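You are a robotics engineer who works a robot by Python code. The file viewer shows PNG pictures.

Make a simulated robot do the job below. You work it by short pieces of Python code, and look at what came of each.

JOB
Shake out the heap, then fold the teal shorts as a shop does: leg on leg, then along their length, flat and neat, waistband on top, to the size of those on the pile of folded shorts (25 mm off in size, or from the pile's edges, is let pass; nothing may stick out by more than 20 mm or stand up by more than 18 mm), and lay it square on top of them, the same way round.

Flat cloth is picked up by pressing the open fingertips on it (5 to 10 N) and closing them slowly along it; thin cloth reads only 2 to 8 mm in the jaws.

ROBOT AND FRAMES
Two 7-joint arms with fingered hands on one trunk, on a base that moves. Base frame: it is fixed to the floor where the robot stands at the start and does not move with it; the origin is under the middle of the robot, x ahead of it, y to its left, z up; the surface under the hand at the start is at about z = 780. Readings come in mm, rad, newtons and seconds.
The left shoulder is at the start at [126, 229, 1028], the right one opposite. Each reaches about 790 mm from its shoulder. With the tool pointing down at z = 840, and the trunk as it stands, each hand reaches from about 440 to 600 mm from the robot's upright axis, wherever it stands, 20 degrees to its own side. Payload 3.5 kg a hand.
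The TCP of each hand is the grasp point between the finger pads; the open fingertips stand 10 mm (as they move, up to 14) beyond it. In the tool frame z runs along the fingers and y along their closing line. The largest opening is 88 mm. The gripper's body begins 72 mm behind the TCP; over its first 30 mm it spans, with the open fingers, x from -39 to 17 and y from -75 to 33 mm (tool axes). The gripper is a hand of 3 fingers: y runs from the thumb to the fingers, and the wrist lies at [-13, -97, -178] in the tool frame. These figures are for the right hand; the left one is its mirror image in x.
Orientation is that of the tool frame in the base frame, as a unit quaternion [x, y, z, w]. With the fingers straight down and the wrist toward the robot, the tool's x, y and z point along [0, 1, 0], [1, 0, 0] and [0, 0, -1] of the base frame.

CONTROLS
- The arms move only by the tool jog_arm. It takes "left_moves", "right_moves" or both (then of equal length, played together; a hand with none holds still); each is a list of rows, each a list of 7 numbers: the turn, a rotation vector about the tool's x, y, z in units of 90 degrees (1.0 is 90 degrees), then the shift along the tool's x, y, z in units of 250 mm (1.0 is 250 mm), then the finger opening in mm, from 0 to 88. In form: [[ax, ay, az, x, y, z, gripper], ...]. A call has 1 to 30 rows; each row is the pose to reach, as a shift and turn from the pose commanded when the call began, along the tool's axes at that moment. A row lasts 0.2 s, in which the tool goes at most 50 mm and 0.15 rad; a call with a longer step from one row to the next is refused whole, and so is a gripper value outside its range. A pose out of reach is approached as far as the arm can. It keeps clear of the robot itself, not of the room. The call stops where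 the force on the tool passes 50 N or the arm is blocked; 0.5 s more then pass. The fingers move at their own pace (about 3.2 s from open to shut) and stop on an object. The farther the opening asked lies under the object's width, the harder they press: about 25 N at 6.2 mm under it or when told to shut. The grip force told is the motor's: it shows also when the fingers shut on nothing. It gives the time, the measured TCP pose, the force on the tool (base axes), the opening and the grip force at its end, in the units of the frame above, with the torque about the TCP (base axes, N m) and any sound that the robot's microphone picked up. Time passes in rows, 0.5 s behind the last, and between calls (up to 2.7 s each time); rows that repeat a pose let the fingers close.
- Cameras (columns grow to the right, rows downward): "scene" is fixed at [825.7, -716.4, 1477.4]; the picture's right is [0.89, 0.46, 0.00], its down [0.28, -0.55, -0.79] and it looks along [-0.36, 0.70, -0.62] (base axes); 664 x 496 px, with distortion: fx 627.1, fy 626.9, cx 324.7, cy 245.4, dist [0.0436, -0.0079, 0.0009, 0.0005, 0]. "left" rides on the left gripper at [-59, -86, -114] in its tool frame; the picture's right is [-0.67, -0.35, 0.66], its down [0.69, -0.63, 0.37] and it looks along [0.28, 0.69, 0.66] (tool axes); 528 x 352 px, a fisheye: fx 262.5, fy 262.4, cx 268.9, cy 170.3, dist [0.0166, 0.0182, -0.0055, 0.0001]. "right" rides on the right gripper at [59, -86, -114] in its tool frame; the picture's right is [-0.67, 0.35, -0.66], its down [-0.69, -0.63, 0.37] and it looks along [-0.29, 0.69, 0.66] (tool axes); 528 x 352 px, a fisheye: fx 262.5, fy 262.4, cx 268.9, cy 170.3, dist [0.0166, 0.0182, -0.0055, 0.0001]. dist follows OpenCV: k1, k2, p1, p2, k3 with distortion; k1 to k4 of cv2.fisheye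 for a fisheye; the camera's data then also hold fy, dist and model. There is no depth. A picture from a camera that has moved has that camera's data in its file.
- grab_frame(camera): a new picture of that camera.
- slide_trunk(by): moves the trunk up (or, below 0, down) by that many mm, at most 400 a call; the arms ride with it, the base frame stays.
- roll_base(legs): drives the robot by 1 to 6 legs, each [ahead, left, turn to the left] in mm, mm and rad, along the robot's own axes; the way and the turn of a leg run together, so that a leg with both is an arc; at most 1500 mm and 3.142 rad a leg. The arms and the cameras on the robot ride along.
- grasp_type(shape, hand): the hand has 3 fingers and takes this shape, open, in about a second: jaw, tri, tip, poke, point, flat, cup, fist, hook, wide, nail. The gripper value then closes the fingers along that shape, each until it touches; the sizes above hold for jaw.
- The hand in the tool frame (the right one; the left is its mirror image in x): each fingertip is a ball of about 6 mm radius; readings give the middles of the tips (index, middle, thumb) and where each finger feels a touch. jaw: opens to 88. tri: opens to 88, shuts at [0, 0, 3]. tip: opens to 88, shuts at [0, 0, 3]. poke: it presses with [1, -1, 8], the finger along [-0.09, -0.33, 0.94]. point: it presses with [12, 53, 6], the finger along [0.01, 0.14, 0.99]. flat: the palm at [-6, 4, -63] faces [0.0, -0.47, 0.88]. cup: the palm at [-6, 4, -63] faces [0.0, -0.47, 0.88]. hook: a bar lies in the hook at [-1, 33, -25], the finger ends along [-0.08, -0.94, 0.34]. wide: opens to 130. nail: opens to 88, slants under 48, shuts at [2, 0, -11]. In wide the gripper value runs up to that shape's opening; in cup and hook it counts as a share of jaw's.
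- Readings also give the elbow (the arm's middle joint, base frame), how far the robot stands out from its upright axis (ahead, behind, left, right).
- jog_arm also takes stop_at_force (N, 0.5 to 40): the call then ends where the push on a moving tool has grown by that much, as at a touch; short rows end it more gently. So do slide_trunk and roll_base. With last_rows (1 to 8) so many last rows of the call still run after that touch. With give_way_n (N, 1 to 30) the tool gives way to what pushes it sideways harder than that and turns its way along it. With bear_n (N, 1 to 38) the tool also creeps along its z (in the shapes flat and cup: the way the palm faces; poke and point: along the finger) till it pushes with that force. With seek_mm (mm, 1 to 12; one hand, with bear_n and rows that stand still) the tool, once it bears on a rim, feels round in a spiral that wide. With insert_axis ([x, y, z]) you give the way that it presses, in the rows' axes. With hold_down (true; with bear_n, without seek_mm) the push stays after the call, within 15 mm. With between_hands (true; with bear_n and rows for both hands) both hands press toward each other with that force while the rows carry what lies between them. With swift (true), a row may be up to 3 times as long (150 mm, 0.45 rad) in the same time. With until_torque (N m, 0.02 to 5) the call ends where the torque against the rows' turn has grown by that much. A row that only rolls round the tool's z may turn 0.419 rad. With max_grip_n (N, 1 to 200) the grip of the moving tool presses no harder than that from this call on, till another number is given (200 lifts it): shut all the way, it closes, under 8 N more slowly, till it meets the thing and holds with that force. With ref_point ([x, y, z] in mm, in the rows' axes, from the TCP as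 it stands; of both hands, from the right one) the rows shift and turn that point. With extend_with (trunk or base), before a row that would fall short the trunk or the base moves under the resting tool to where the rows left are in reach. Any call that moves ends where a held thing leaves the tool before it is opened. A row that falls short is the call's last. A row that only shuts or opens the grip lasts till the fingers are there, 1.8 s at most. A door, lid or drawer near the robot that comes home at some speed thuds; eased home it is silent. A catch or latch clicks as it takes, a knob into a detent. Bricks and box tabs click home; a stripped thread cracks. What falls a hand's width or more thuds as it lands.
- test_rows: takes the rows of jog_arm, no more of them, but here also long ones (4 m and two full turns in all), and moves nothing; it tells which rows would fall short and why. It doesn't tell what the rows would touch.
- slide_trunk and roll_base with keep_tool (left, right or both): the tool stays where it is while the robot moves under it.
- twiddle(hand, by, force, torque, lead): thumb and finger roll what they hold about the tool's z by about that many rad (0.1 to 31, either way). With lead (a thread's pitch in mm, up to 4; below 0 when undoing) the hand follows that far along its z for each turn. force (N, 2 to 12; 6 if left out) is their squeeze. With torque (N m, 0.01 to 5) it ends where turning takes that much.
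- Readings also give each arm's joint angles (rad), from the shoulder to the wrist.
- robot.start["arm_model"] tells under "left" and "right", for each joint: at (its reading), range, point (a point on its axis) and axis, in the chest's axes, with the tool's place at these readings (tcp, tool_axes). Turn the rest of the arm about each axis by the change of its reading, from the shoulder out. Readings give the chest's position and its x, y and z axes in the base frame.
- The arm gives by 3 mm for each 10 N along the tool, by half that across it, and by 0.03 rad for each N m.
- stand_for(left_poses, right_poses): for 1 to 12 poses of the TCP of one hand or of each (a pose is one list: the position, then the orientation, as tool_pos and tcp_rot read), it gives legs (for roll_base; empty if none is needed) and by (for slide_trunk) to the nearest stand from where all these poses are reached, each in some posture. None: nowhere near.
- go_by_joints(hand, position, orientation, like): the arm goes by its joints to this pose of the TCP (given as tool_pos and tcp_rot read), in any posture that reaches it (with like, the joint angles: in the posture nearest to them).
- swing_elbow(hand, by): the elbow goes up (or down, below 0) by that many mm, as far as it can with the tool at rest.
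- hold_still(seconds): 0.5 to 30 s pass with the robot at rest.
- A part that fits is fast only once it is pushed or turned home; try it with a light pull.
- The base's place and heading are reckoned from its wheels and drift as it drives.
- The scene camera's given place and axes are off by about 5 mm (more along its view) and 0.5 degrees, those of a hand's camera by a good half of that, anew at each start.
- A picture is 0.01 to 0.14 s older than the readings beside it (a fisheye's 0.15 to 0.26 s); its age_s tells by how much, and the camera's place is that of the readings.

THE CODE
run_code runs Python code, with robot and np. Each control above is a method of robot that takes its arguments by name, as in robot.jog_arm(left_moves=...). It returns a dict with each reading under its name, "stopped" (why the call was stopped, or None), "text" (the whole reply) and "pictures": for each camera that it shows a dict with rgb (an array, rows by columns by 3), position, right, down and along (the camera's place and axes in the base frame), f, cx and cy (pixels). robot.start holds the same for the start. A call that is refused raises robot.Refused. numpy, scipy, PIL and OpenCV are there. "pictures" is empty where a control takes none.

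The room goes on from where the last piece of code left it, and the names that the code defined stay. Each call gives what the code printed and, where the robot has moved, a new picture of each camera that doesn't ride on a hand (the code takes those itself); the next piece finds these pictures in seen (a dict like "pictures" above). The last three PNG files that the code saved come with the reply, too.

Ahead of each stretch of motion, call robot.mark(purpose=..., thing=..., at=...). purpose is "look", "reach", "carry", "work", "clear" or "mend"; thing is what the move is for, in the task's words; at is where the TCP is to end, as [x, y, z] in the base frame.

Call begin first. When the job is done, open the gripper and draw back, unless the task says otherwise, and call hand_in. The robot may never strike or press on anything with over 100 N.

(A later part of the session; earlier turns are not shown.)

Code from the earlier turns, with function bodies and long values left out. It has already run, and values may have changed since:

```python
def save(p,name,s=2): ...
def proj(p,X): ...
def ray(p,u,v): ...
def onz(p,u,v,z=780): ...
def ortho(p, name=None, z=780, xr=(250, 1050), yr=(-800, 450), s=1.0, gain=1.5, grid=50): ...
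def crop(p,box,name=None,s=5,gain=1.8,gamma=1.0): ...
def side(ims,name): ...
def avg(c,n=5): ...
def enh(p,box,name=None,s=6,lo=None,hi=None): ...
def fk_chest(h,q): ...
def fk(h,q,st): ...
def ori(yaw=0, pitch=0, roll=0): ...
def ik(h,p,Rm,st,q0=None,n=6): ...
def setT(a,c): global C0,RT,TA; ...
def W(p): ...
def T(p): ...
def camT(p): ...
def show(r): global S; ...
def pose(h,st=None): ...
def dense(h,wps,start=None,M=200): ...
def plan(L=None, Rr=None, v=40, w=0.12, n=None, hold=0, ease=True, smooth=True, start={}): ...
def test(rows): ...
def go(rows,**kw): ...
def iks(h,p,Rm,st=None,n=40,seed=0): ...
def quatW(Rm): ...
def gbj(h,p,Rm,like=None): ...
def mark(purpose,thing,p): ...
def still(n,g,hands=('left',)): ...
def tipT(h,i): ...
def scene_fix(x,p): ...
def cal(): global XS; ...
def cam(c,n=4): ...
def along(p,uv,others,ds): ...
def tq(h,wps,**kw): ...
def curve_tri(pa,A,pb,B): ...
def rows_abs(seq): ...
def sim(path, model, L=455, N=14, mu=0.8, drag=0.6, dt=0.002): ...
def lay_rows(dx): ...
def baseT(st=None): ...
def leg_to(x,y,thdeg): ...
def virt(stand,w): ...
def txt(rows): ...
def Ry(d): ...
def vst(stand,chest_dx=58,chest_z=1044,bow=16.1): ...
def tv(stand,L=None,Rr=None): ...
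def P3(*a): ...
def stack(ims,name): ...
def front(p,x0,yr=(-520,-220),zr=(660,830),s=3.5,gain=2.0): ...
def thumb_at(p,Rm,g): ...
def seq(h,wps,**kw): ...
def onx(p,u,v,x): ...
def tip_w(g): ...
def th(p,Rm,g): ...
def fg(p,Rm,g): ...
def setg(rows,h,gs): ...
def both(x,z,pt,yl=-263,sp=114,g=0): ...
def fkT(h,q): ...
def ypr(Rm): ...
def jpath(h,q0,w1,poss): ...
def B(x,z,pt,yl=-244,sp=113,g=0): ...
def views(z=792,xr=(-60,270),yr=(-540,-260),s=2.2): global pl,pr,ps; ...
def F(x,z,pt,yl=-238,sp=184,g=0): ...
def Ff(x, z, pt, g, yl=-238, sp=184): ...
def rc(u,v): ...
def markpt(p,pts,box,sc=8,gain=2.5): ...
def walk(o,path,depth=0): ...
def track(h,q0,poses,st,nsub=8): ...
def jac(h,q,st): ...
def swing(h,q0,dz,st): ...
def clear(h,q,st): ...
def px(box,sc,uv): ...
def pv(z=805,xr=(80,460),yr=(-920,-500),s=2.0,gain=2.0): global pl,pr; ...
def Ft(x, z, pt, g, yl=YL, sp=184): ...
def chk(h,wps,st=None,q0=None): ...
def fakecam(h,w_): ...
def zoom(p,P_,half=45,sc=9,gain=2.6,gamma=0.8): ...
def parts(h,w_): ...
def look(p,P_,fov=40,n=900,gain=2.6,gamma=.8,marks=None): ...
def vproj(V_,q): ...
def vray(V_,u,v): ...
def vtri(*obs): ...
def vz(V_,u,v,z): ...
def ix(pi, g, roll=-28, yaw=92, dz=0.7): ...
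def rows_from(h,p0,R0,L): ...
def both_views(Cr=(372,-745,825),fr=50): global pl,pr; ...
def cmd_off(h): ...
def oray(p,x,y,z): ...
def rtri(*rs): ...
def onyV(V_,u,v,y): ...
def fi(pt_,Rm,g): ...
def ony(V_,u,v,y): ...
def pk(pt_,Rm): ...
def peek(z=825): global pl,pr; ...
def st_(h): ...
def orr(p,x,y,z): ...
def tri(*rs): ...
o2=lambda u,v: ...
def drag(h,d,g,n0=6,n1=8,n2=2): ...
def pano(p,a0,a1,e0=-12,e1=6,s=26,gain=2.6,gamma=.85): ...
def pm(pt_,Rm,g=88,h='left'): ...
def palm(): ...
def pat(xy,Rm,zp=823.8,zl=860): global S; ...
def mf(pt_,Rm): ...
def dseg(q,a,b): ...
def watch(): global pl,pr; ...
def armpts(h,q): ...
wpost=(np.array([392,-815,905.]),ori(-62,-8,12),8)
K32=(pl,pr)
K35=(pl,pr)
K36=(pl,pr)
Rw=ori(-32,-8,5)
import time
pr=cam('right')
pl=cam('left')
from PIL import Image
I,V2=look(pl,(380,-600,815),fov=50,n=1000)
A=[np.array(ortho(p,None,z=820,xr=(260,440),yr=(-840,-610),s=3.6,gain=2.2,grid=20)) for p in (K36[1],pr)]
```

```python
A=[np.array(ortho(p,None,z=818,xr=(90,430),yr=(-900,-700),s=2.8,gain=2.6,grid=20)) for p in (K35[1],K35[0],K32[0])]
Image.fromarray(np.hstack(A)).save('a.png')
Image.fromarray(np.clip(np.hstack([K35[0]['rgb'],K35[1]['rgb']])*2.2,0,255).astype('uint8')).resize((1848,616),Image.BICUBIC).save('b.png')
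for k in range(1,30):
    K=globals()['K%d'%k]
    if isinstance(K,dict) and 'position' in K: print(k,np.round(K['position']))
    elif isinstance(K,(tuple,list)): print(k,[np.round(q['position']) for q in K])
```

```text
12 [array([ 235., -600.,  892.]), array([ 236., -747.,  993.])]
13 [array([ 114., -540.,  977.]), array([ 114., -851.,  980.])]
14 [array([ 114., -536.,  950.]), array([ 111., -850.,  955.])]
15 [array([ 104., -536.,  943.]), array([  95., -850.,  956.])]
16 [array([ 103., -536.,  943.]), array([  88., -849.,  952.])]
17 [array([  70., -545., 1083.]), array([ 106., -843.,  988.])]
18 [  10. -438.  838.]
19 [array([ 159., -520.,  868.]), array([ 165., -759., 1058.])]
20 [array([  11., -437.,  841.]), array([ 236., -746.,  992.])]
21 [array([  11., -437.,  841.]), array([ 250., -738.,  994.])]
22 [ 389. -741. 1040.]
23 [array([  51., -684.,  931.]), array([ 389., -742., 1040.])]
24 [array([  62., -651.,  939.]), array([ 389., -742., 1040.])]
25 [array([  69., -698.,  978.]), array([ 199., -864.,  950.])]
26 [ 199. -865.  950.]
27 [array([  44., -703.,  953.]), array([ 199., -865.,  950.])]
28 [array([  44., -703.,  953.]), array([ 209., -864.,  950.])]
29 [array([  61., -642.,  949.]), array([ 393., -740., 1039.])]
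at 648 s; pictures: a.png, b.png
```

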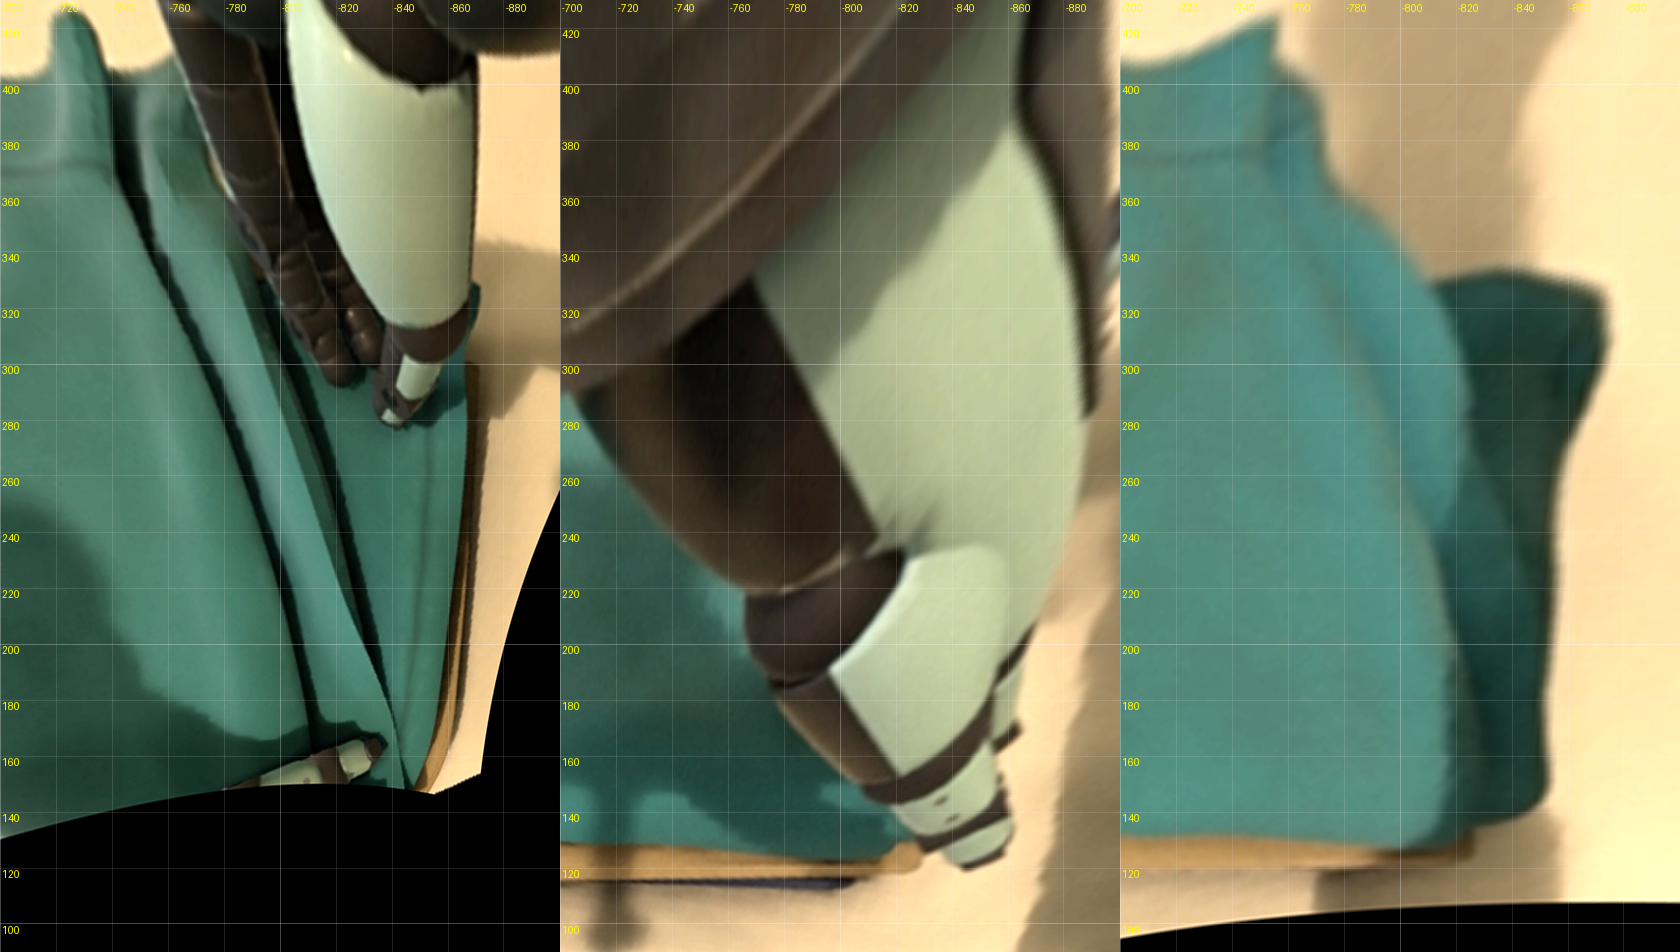

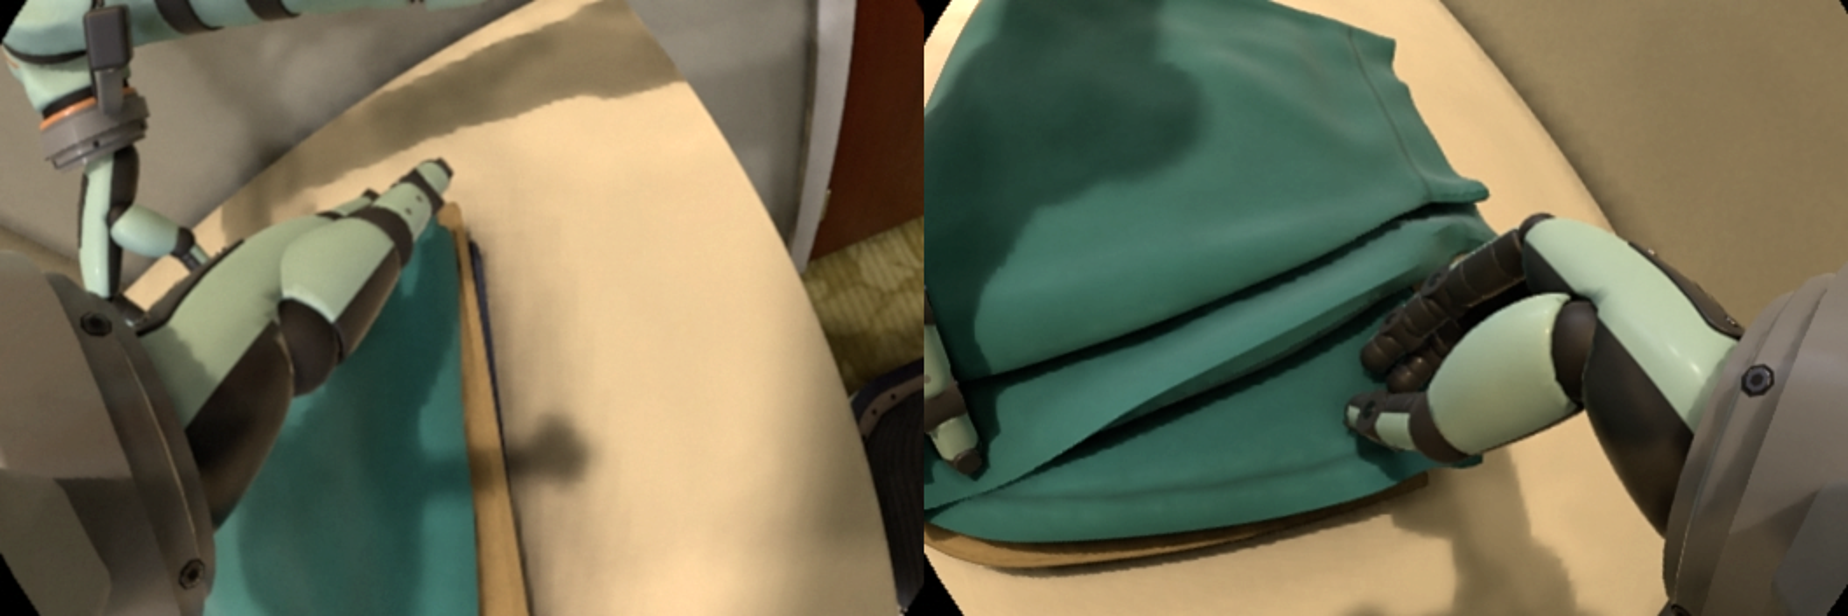

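```python
Ra=ori(10,-3,3)
pL,_=st_('left')
Lw=[(pL+[0,0,22],Rw,88),(np.array([277,-530,860.]),Rw,88),(np.array([272,-518,875.]),Rw,88),(np.array([272,-518,875.]),Rw,88)]
pR,RR0=pose('right')
Rwps=[(np.array([390,-800,903.]),ori(-52,-7,11),8),(np.array([380,-745,890.]),ori(-15,-5,6),8),(np.array([373,-714,862.]),Ra,8),(np.array([373,-714,848.]),Ra,8)]
rows=plan(L=Lw,Rr=Rwps,v=22,w=0.12,start={'left':st_('left')})
print(len(rows['left_moves'])); t=robot.test_rows(**rows)['text']; print(t[:400])
```

```text
14
every row is in reach
left fingertips at the last pose, as now bent (base frame): [[746.0, -488.0, 884.0], [764.0, -479.0, 880.0], [706.0, -487.0, 906.0]]
right fingertips at the last pose, as now bent (base frame): [[761.0, -629.0, 844.0], [761.0, -643.0, 844.0], [740.0, -633.0, 846.0]]
at 648 s; pictures: scene
```

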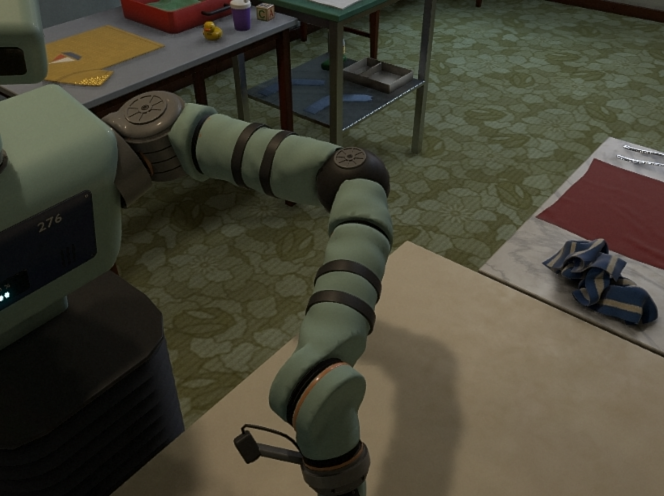

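```python
q=chk('right',Rwps+[(np.array([373,-714,823.]),Ra,8),(np.array([377,-746,823.]),Ra,8)])
mark('mend','upper half of the teal shorts waistband',(373,-714,848))
r=go(rows)
robot.hold_still(seconds=0.5) if False else None
time.sleep(0.5); cam('left',2); cam('right',2)
pl=cam('left'); pr=cam('right')
Image.fromarray(np.clip(np.hstack([pl['rgb'],pr['rgb']])*2.2,0,255).astype('uint8')).resize((1848,616),Image.BICUBIC).save('a.png')
Image.fromarray(np.hstack([np.array(ortho(p,None,z=825,xr=(230,450),yr=(-830,-530),s=3,gain=2.2,grid=20)) for p in (pl,pr)])).save('c.png')
```

```text
right j4 [1.05, 1.14, 1.16, 1.16, 1.15, 1.13] table [105.0, 92.0, 77.0, 70.0, 59.0, 61.0] ('wall', [142.0, 134.0, 129.0, 128.0, 127.0, 111.0]) err 0 q [ 1.24  0.46 -0.18  1.13  1.05 -1.69  0.67]
t 650.8 stopped None base [81.6, -330.3, -0.211] trunk [-129.0, 326.0] chest [-287. -557. 1044.] [ 0.94 -0.2  -0.28]
left [ 271.9 -518.3  876.2] F [0.1, 0.9, 0.9] open 0.0 grip 0.0 q [ 1.9   0.79 -1.46  1.53  1.73 -1.29  1.02] elb [  58. -240. 1099.]
right [ 373.5 -713.3  847.2] F [4.7, -0.3, 5.0] open 8.6 grip 0.0 q [ 1.28  0.4  -0.16  1.19  1.04 -1.8   0.78] elb [  39. -835.  913.]
at 651 s; pictures: scene, a.png, c.png
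```

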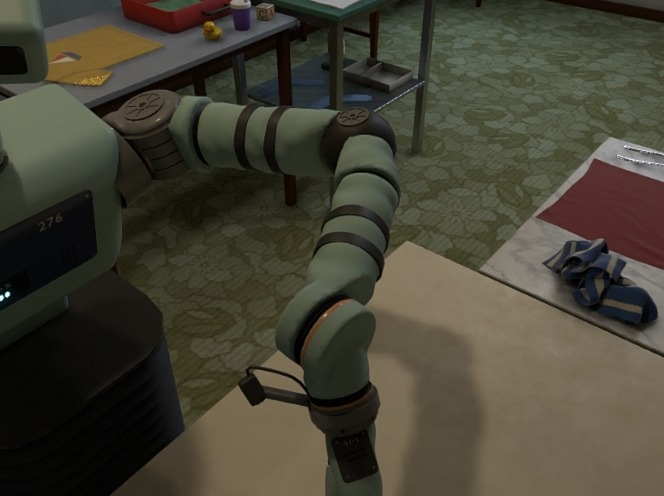

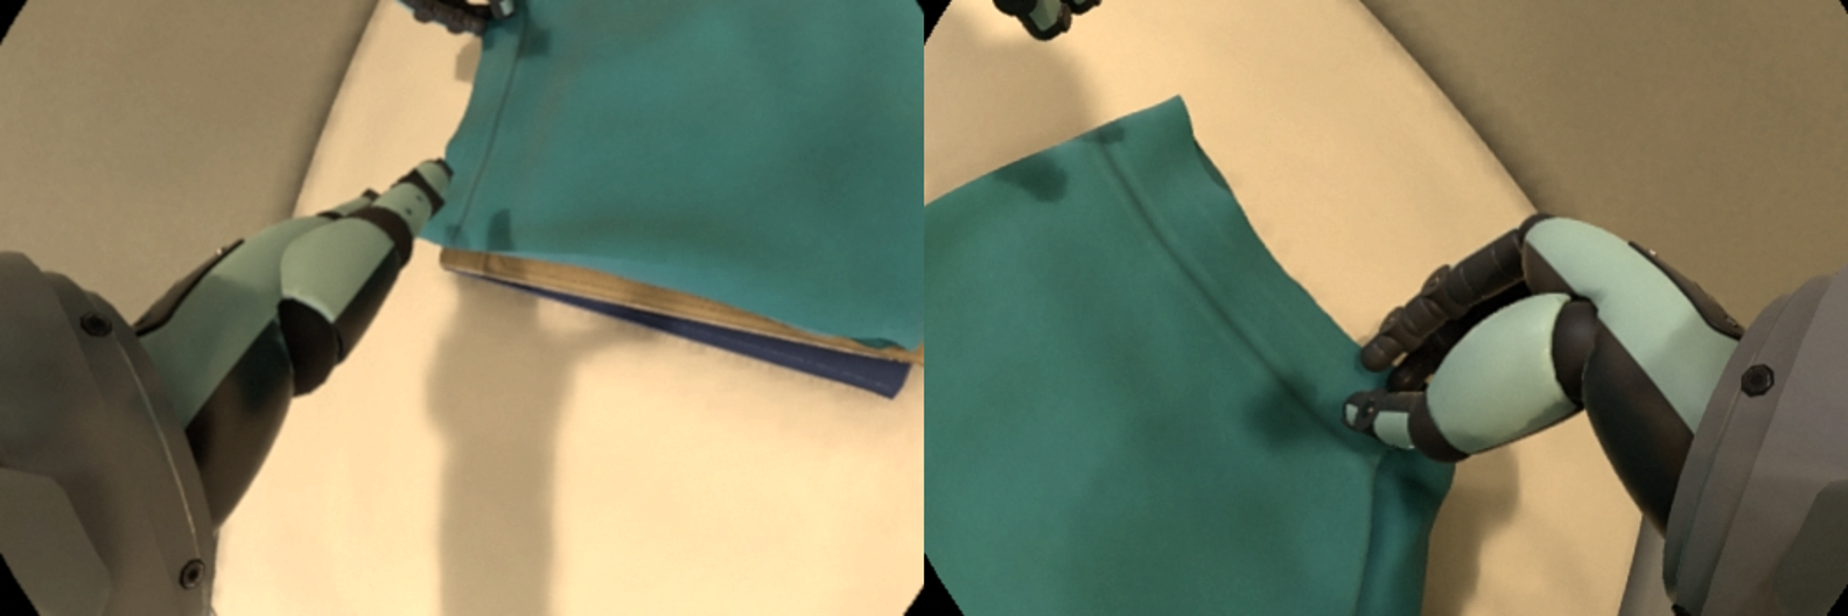

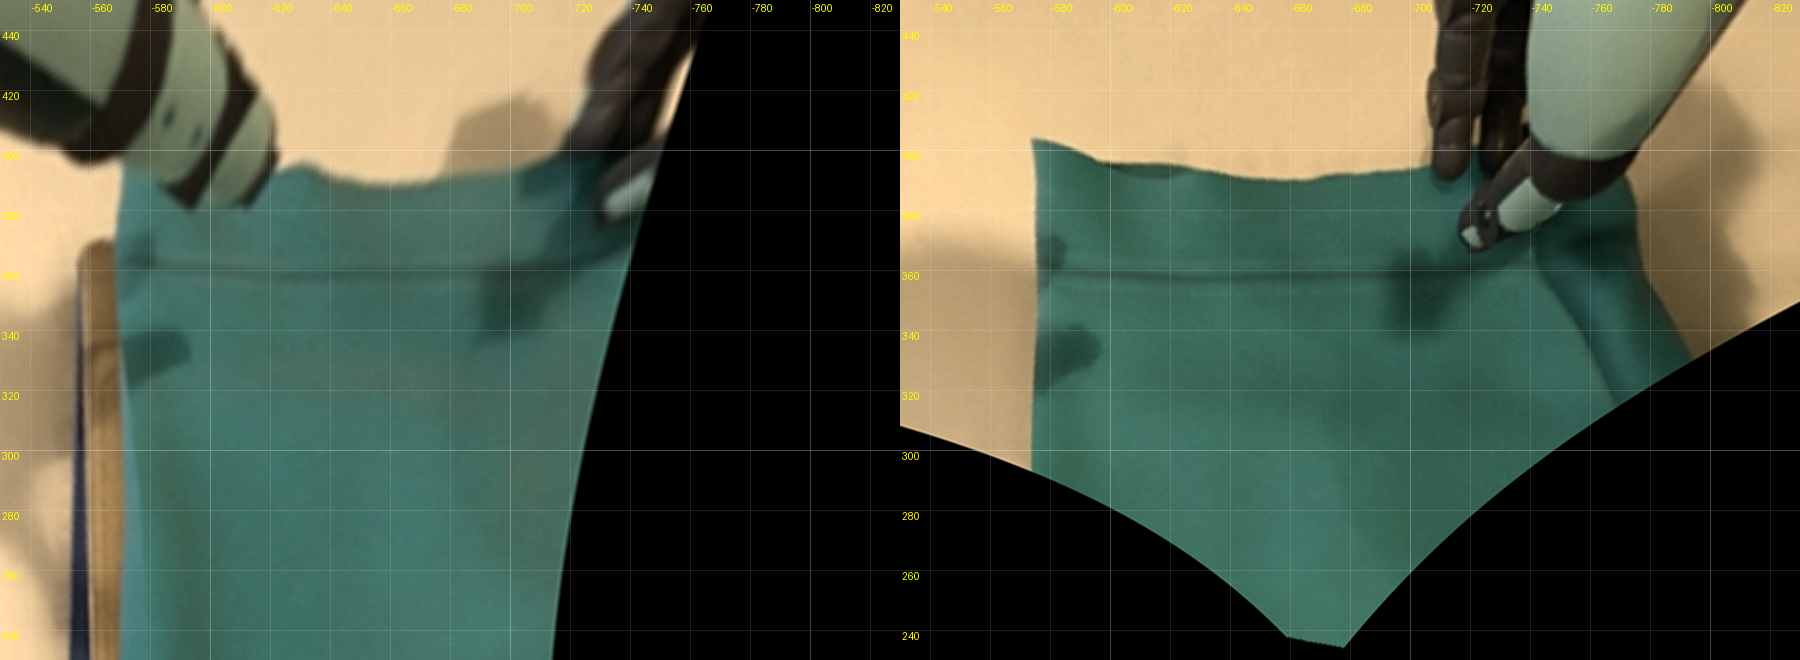

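```python
mark('mend','upper half of the teal shorts waistband',(373,-714,823))
rows=plan(Rr=[(np.array([373,-714,823.]),Ra,8)],v=7,hold=2,start={'right':st_('right')})
r=go(rows); print(r.get('right_mean force'))
time.sleep(0.4); cam('right',2)
pl=cam('left'); pr=cam('right')
Image.fromarray(np.hstack([np.array(ortho(p,None,z=820,xr=(230,450),yr=(-830,-530),s=3,gain=2.2,grid=20)) for p in (pl,pr)])).save('c.png')
```

```text
t 652.9 stopped None base [81.7, -330.3, -0.211] trunk [-129.0, 326.0] chest [-288. -557. 1044.] [ 0.94 -0.2  -0.28]
left [ 271.8 -517.5  876.7] F [0.4, 0.6, 0.1] open 0.0 grip 0.0 q [ 1.9   0.79 -1.45  1.52  1.73 -1.29  1.02] elb [  58. -240. 1098.]
right [ 373.4 -714.1  827.4] F [6.3, 0.6, 15.7] open 8.6 grip 0.1 q [ 1.24  0.4  -0.18  1.18  1.01 -1.73  0.74] elb [  34. -837.  904.]
[5.55, 0.68, 14.68]
at 653 s; pictures: scene, c.png
```

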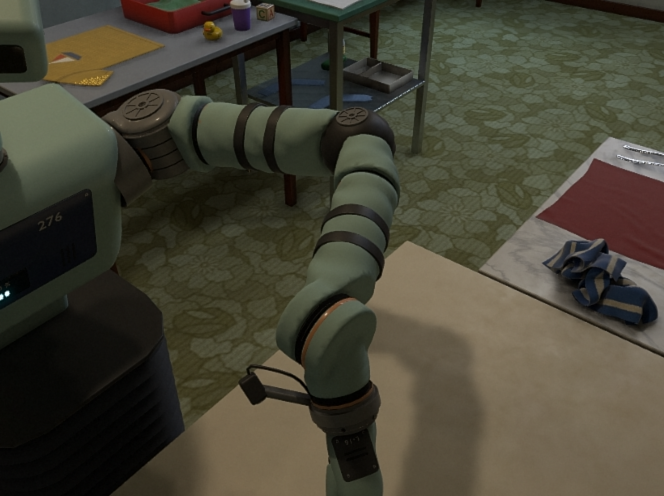

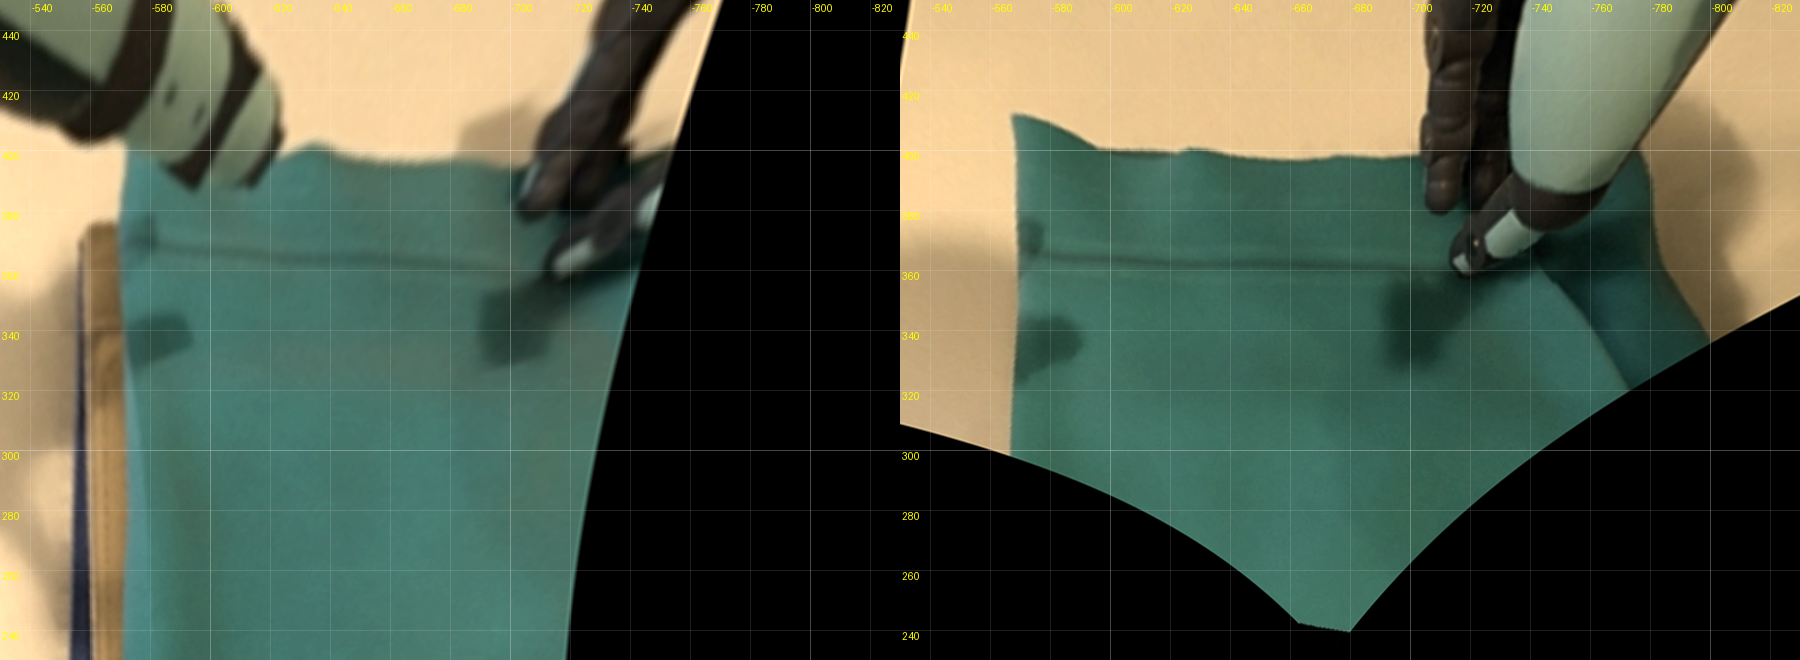

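```python
Kb=(pl,pr)
mark('mend','upper half of the teal shorts waistband',(376,-732,825))
rows=plan(Rr=[(np.array([373.3,-715.5,824.8]),Ra,8),(np.array([375.5,-732,824.8]),Ra,8)],v=2.6,hold=0,start={'right':st_('right')})
r=go(rows)
time.sleep(0.4); cam('right',2)
pl=cam('left'); pr=cam('right')
Image.fromarray(np.hstack([np.array(ortho(p,None,z=820,xr=(230,450),yr=(-830,-530),s=3,gain=2.2,grid=20)) for p in (pl,pr)])).save('c.png')
```

```text
t 655.4 stopped None base [81.6, -330.3, -0.211] trunk [-129.0, 326.0] chest [-288. -556. 1044.] [ 0.94 -0.2  -0.28]
left [ 271.7 -516.9  877. ] F [0.5, 1.2, 1.2] open 0.0 grip 0.1 q [ 1.9   0.79 -1.45  1.52  1.73 -1.29  1.02] elb [  58. -240. 1099.]
right [ 374.8 -729.9  828.2] F [3.1, 4.1, 11.4] open 7.9 grip 0.0 q [ 1.24  0.42 -0.16  1.16  1.03 -1.74  0.72] elb [  34. -845.  906.]
at 655 s; pictures: scene, c.png
```

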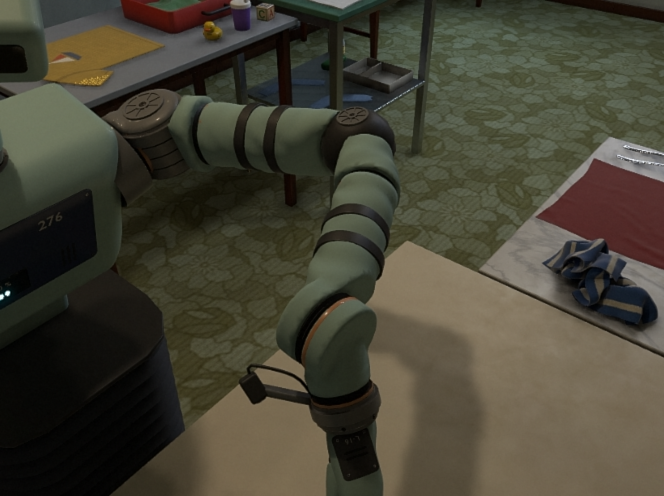

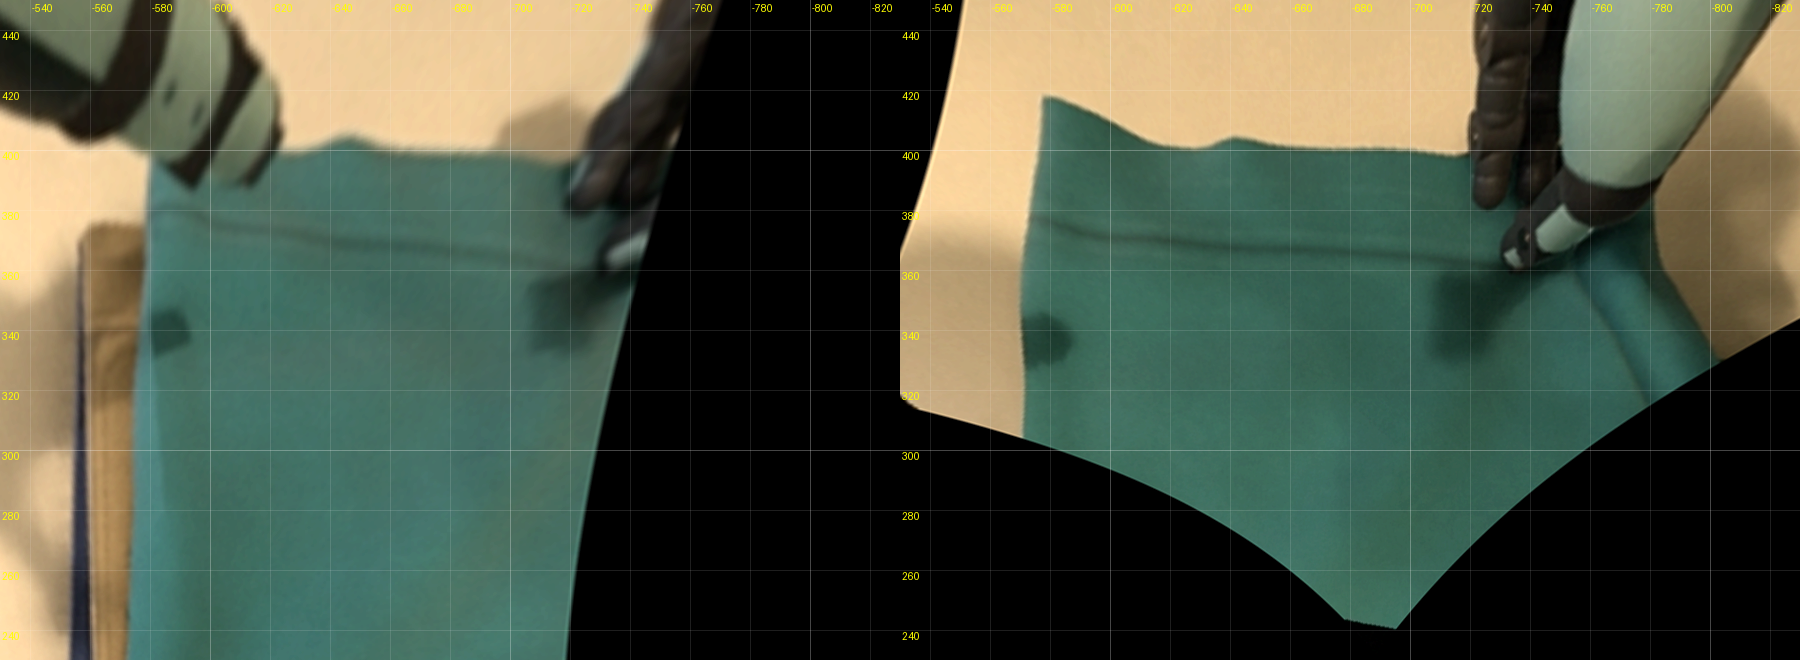

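```python
mark('mend','upper half of the teal shorts waistband',(376,-741,822))
rows=plan(Rr=[(np.array([376.5,-741,824.8]),Ra,8),(np.array([376.5,-741,822.6]),Ra,8)],v=2.6,hold=2,smooth=False,start={'right':st_('right')})
r=go(rows)
time.sleep(0.4); cam('right',2)
pl=cam('left'); pr=cam('right')
Image.fromarray(np.hstack([np.array(ortho(p,None,z=820,xr=(130,450),yr=(-830,-530),s=3,gain=2.2,grid=20)) for p in (pl,pr)])).save('c.png')
for k,v in list(globals().items()):
    if isinstance(v,np.ndarray) and v.shape==(3,3) and abs(np.linalg.det(v)-1)<1e-3: print(k,v[:,1].round(2),v[:,2].round(2))
```

```text
t 657.4 stopped None base [81.7, -330.3, -0.211] trunk [-129.0, 326.0] chest [-289. -556. 1044.] [ 0.94 -0.2  -0.28]
left [ 271.7 -517.   877. ] F [0.3, 1.3, 1.0] open 0.0 grip 0.1 q [ 1.9   0.79 -1.45  1.52  1.73 -1.29  1.02] elb [  58. -240. 1099.]
right [ 376.4 -739.8  827.8] F [5.6, 3.3, 12.9] open 8.3 grip 0.0 q [ 1.24  0.44 -0.15  1.15  1.04 -1.73  0.69] elb [  34. -849.  907.]
Rm [ 0.84 -0.52 -0.13] [-0.06  0.14 -0.99]
RT [0.21 0.98 0.  ] [ 0. -0.  1.]
b [ 0.29 -0.95 -0.14] [ 0.16  0.19 -0.97]
Rg [0.17 0.98 0.  ] [ 0.  0. -1.]
RL [ 0.09 -0.97  0.25] [ 0.34 -0.2  -0.92]
R2 [0.39 0.84 0.37] [ 0.29  0.27 -0.92]
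R_old [ 0.98 -0.03 -0.18] [-0.11 -0.9  -0.42]
R3 [ 0.96 -0.16 -0.24] [-0.24 -0.89 -0.39]
Rl [ 0.84 -0.22  0.5 ] [ 0.48 -0.13 -0.87]
Rr_ [0.18 0.98 0.  ] [ 0.  0. -1.]
R_ [-0.06 -0.96  0.27] [ 0.2  -0.28 -0.94]
Rw [ 0.85 -0.51 -0.14] [-0.07  0.15 -0.99]
RR [0.06 0.86 0.5 ] [ 0.03  0.5  -0.87]
_ [ 0.84 -0.52 -0.13] [-0.06  0.14 -0.99]
RL0 [ 0.45 -0.13  0.88] [ 0.85 -0.24 -0.47]
RR0 [ 0.49 -0.86 -0.14] [ 0.11  0.22 -0.97]
Rt [ 0.66 -0.26  0.71] [ 0.66 -0.26 -0.71]
RC [0.38 0.82 0.42] [ 0.18  0.38 -0.91]
RS [0.25 0.43 0.87] [ 0.43  0.75 -0.5 ]
RK [ 0.8  -0.56  0.21] [ 0.17 -0.12 -0.98]
AL [ 0.45 -0.12  0.88] [ 0.85 -0.23 -0.47]
RLc [ 0.35 -0.08  0.93] [ 0.9  -0.23 -0.36]
RRc [0.45 0.59 0.67] [ 0.41  0.53 -0.74]
RP [ 0.41 -0.91  0.  ] [ 0.22  0.1  -0.97]
RP2 [ 0.4  -0.92  0.03] [ 0.24  0.07 -0.97]
AS [ 0.71 -0.29  0.64] [ 0.6  -0.24 -0.77]
A72 [ 0.3  -0.07  0.95] [ 0.92 -0.23 -0.31]
A86 [ 0.07 -0.02  1.  ] [ 0.97 -0.24 -0.07]
RD [0.46 0.59 0.67] [ 0.41  0.53 -0.74]
AR [0.1  0.04 0.99] [ 0.92  0.37 -0.1 ]
R0_ [0.22 0.1  0.97] [ 0.9   0.36 -0.24]
RLm [ 0.94 -0.13 -0.31] [-0.33 -0.24 -0.91]
RRm [ 0.94  0.18 -0.29] [-0.34  0.33 -0.88]
Rb [ 0.98  0.18 -0.05] [-0.06  0.04 -1.  ]
Ra [ 0.98  0.18 -0.05] [-0.06  0.04 -1.  ]
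RL_ [ 0.36 -0.92 -0.15] [-0.18  0.09 -0.98]
RR_ [0.74 0.67 0.01] [-0.13  0.16 -0.98]
Re [ 0.9  -0.4   0.17] [ 0.16 -0.07 -0.98]
FL0 [ 0.4  -0.06  0.91] [ 0.9  -0.13 -0.41]
FR0 [0.4  0.06 0.91] [ 0.9   0.13 -0.41]
R0 [ 0.85 -0.51 -0.14] [-0.07  0.15 -0.99]
Rs [ 0.35 -0.92 -0.17] [-0.19  0.11 -0.98]
Rs2 [ 0.24 -0.69 -0.68] [ 0.    0.71 -0.71]
Rq [ 0.22 -0.89 -0.39] [ 0.31  0.45 -0.84]
Rl2 [ 0.75 -0.43  0.5 ] [ 0.43 -0.25 -0.87]
Rl0 [ 0.75 -0.44  0.5 ] [ 0.43 -0.25 -0.87]
Rr9 [0.04 1.   0.03] [-0.14  0.03 -0.99]
Rl9 [-0.05 -1.    0.02] [-0.05 -0.01 -1.  ]
Rx [0.97 0.26 0.  ] [-0.05  0.2  -0.98]
Rf [ 0.9  -0.06  0.44] [ 0.44 -0.03 -0.9 ]
Rc [ 0.61 -0.64  0.47] [ 0.33 -0.34 -0.88]
Rv [ 0.7  -0.54  0.47] [ 0.37 -0.29 -0.88]
Rh [0.74 0.67 0.  ] [-0.14  0.15 -0.98]
at 657 s; pictures: scene, c.png
```

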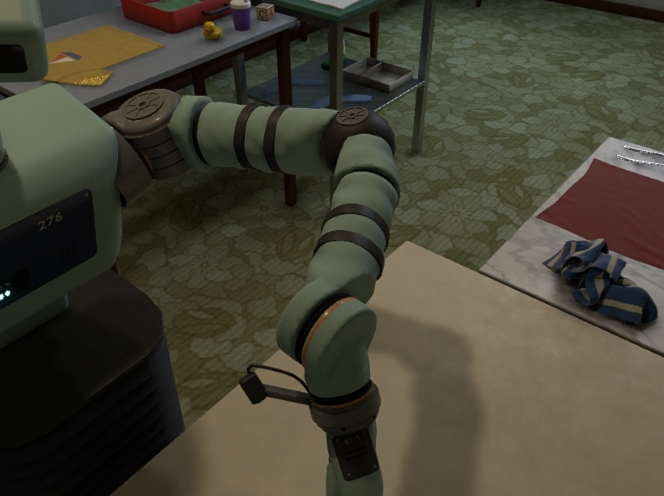

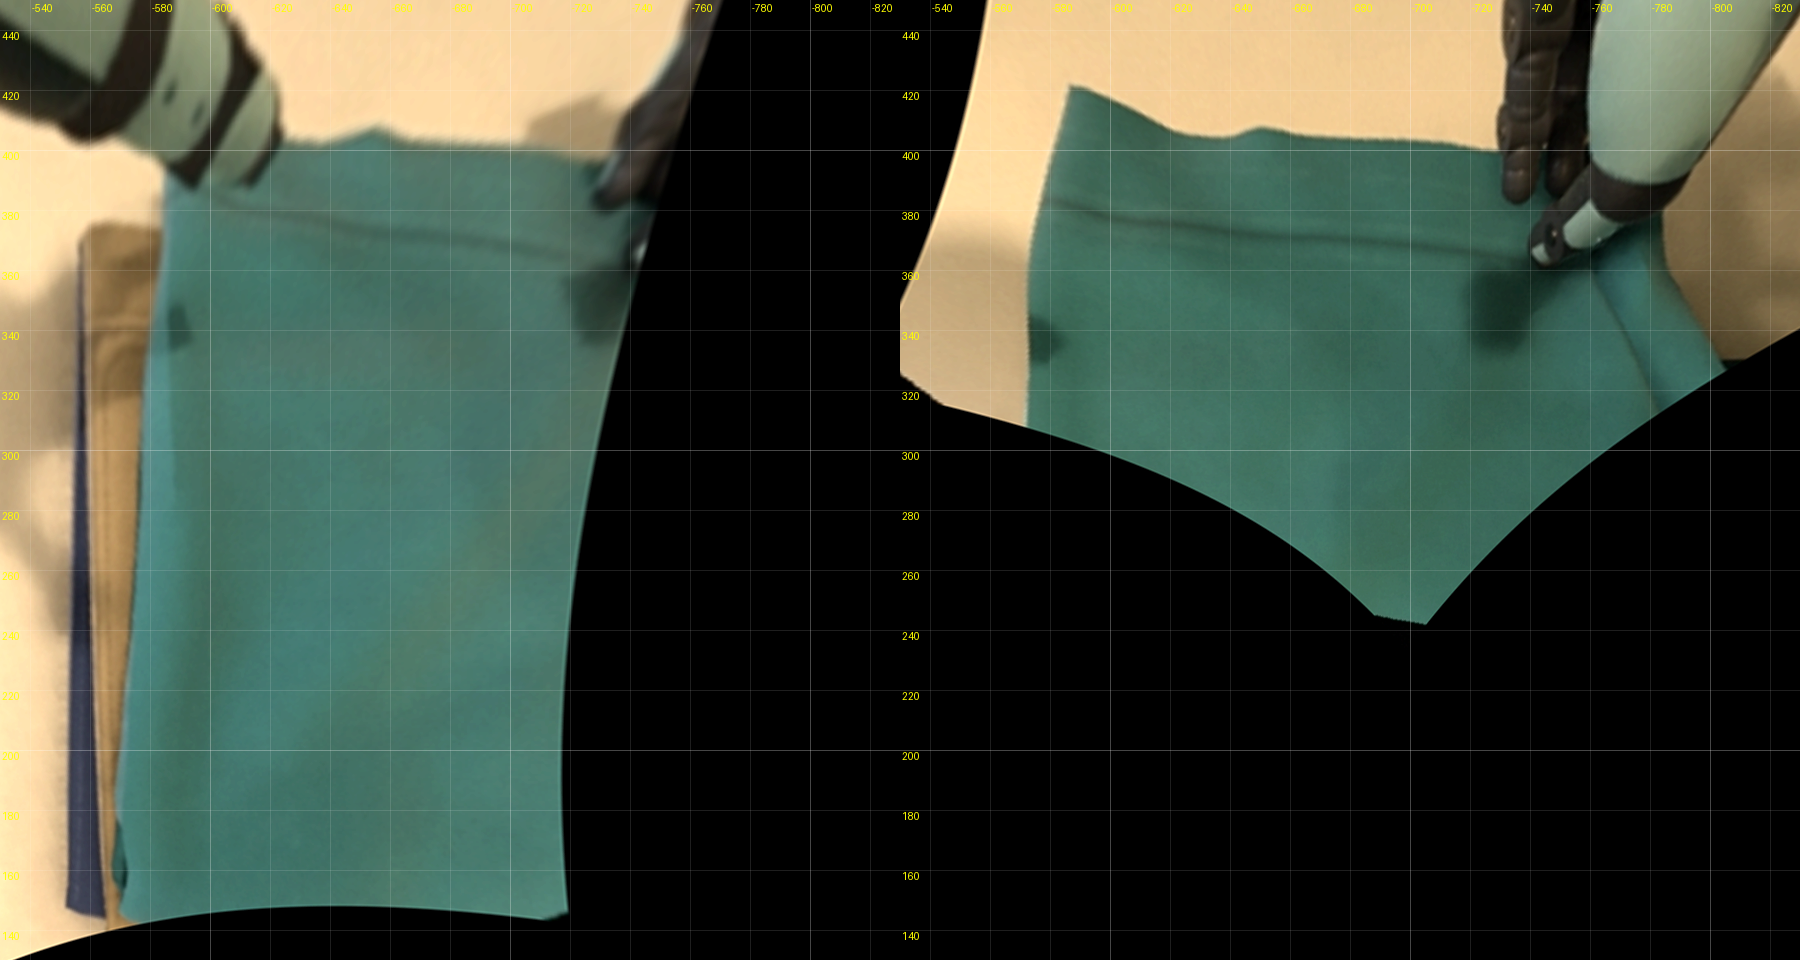

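```python
Rf2=ori(-62,-8,12)
for nm,v in (('idx',[-8.1,80.6,-20.9]),('mid',[8.7,89.2,-17.2]),('thumb',[-33.6,47.7,-40.2])):
    p_,R__,_g=mf((376,-593,822),Rf2); print(nm,(p_+R__@np.array(v)).round(1))
pR,RR0=st_('right')
pL,RL0=pose('left')
Rwps=[(pR+[0,0,30],Ra,8),(np.array([379,-757,880.]),ori(-8,-4,5),8),(np.array([387,-792,900.]),ori(-40,-6,9),8),(np.array(wpost[0],float),wpost[1],8)]
tipL=pL+RL0@np.array([9,89,-16]); print(tipL)
Lw=[mf(tipL+[2,-2,0],ori(-35,-8,6)),mf((360,-572,877),ori(-43,-8,8)),mf((371,-587,866),ori(-55,-8,11)),mf((376,-593,850),Rf2)]
rows=plan(L=Lw,Rr=Rwps,v=22,w=0.12,start={'right':st_('right')})
print(len(rows['left_moves'])); t=robot.test_rows(**rows)['text']; print(t[:100])
chk('left',Lw+[mf((376,-593,820),Rf2),mf((373,-572,820),Rf2)]); chk('right',Rwps)
```

```text
idx [ 356.5 -594.7  824.3]
mid [ 375.7 -593.6  823.1]
thumb [ 316.1 -582.3  842.2]
[ 353.25776391 -557.01208339  880.21524181]
14
every row is in reach
left fingertips at the last pose, as now bent (base frame): [[758.0, -517.0, 8
left j4 [1.49, 1.43, 1.29, 1.19, 1.17, 1.23] table [234.0, 227.0, 213.0, 200.0, 171.0, 171.0]  err 0 q [ 1.68  0.7  -1.32  1.23  1.75 -1.1   0.08]
right j4 [1.13, 1.16, 1.08, 0.98] table [74.0, 85.0, 101.0, 114.0] ('wall', [120.0, 124.0, 137.0, 148.0]) err 0 q [ 1.44  0.38  0.01  0.98  0.71 -2.19  1.95]
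at 657 s; pictures: scene
```

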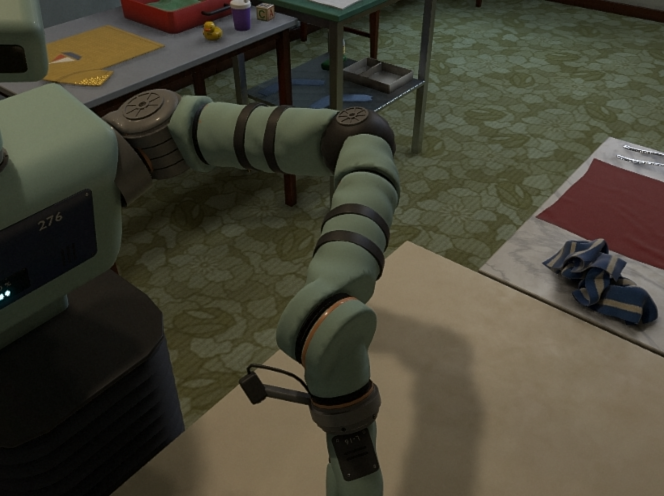

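```python
wpost2=(np.array([392,-772,912.]),wpost[1],8)
Rwps=[(pR+[0,0,30],Ra,8),(np.array([379,-748,882.]),ori(-8,-4,5),8),(np.array([387,-762,904.]),ori(-40,-6,9),8),wpost2]
rows=plan(L=Lw,Rr=Rwps,v=22,w=0.12,start={'right':st_('right')})
t=robot.test_rows(**rows)['text']; assert 'short' not in t
mark('reach','left fold of the teal shorts',Lw[-1][0])
r=go(rows)
time.sleep(0.5); cam('left',2); cam('right',2)
pl=cam('left'); pr=cam('right'); print(pl['position'].round(),pr['position'].round())
Image.fromarray(np.hstack([np.array(ortho(p,None,z=820,xr=(230,450),yr=(-880,-530),s=2.6,gain=2.2,grid=20)) for p in (pl,pr)])).save('c.png')
Image.fromarray(np.clip(np.hstack([pl['rgb'],pr['rgb']])*2.2,0,255).astype('uint8')).resize((1848,616),Image.BICUBIC).save('a.png')
```

```text
t 660.7 stopped None base [81.6, -330.3, -0.211] trunk [-129.0, 326.0] chest [-287. -557. 1043.] [ 0.94 -0.2  -0.28]
left [ 327.5 -517.7  844.3] F [-0.8, 2.3, 1.0] open 0.0 grip 0.0 q [ 1.75  0.67 -1.31  1.22  1.78 -1.17  0.14] elb [  67. -261. 1050.]
right [ 392.7 -773.   912.4] F [4.3, 1.0, 2.5] open 9.4 grip 0.1 q [ 1.48  0.3   0.02  0.99  0.7  -2.28  2.05] elb [  62. -792.  965.]
[ 221. -497.  953.] [ 389. -698. 1047.]
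at 661 s; pictures: scene, c.png, a.png
```

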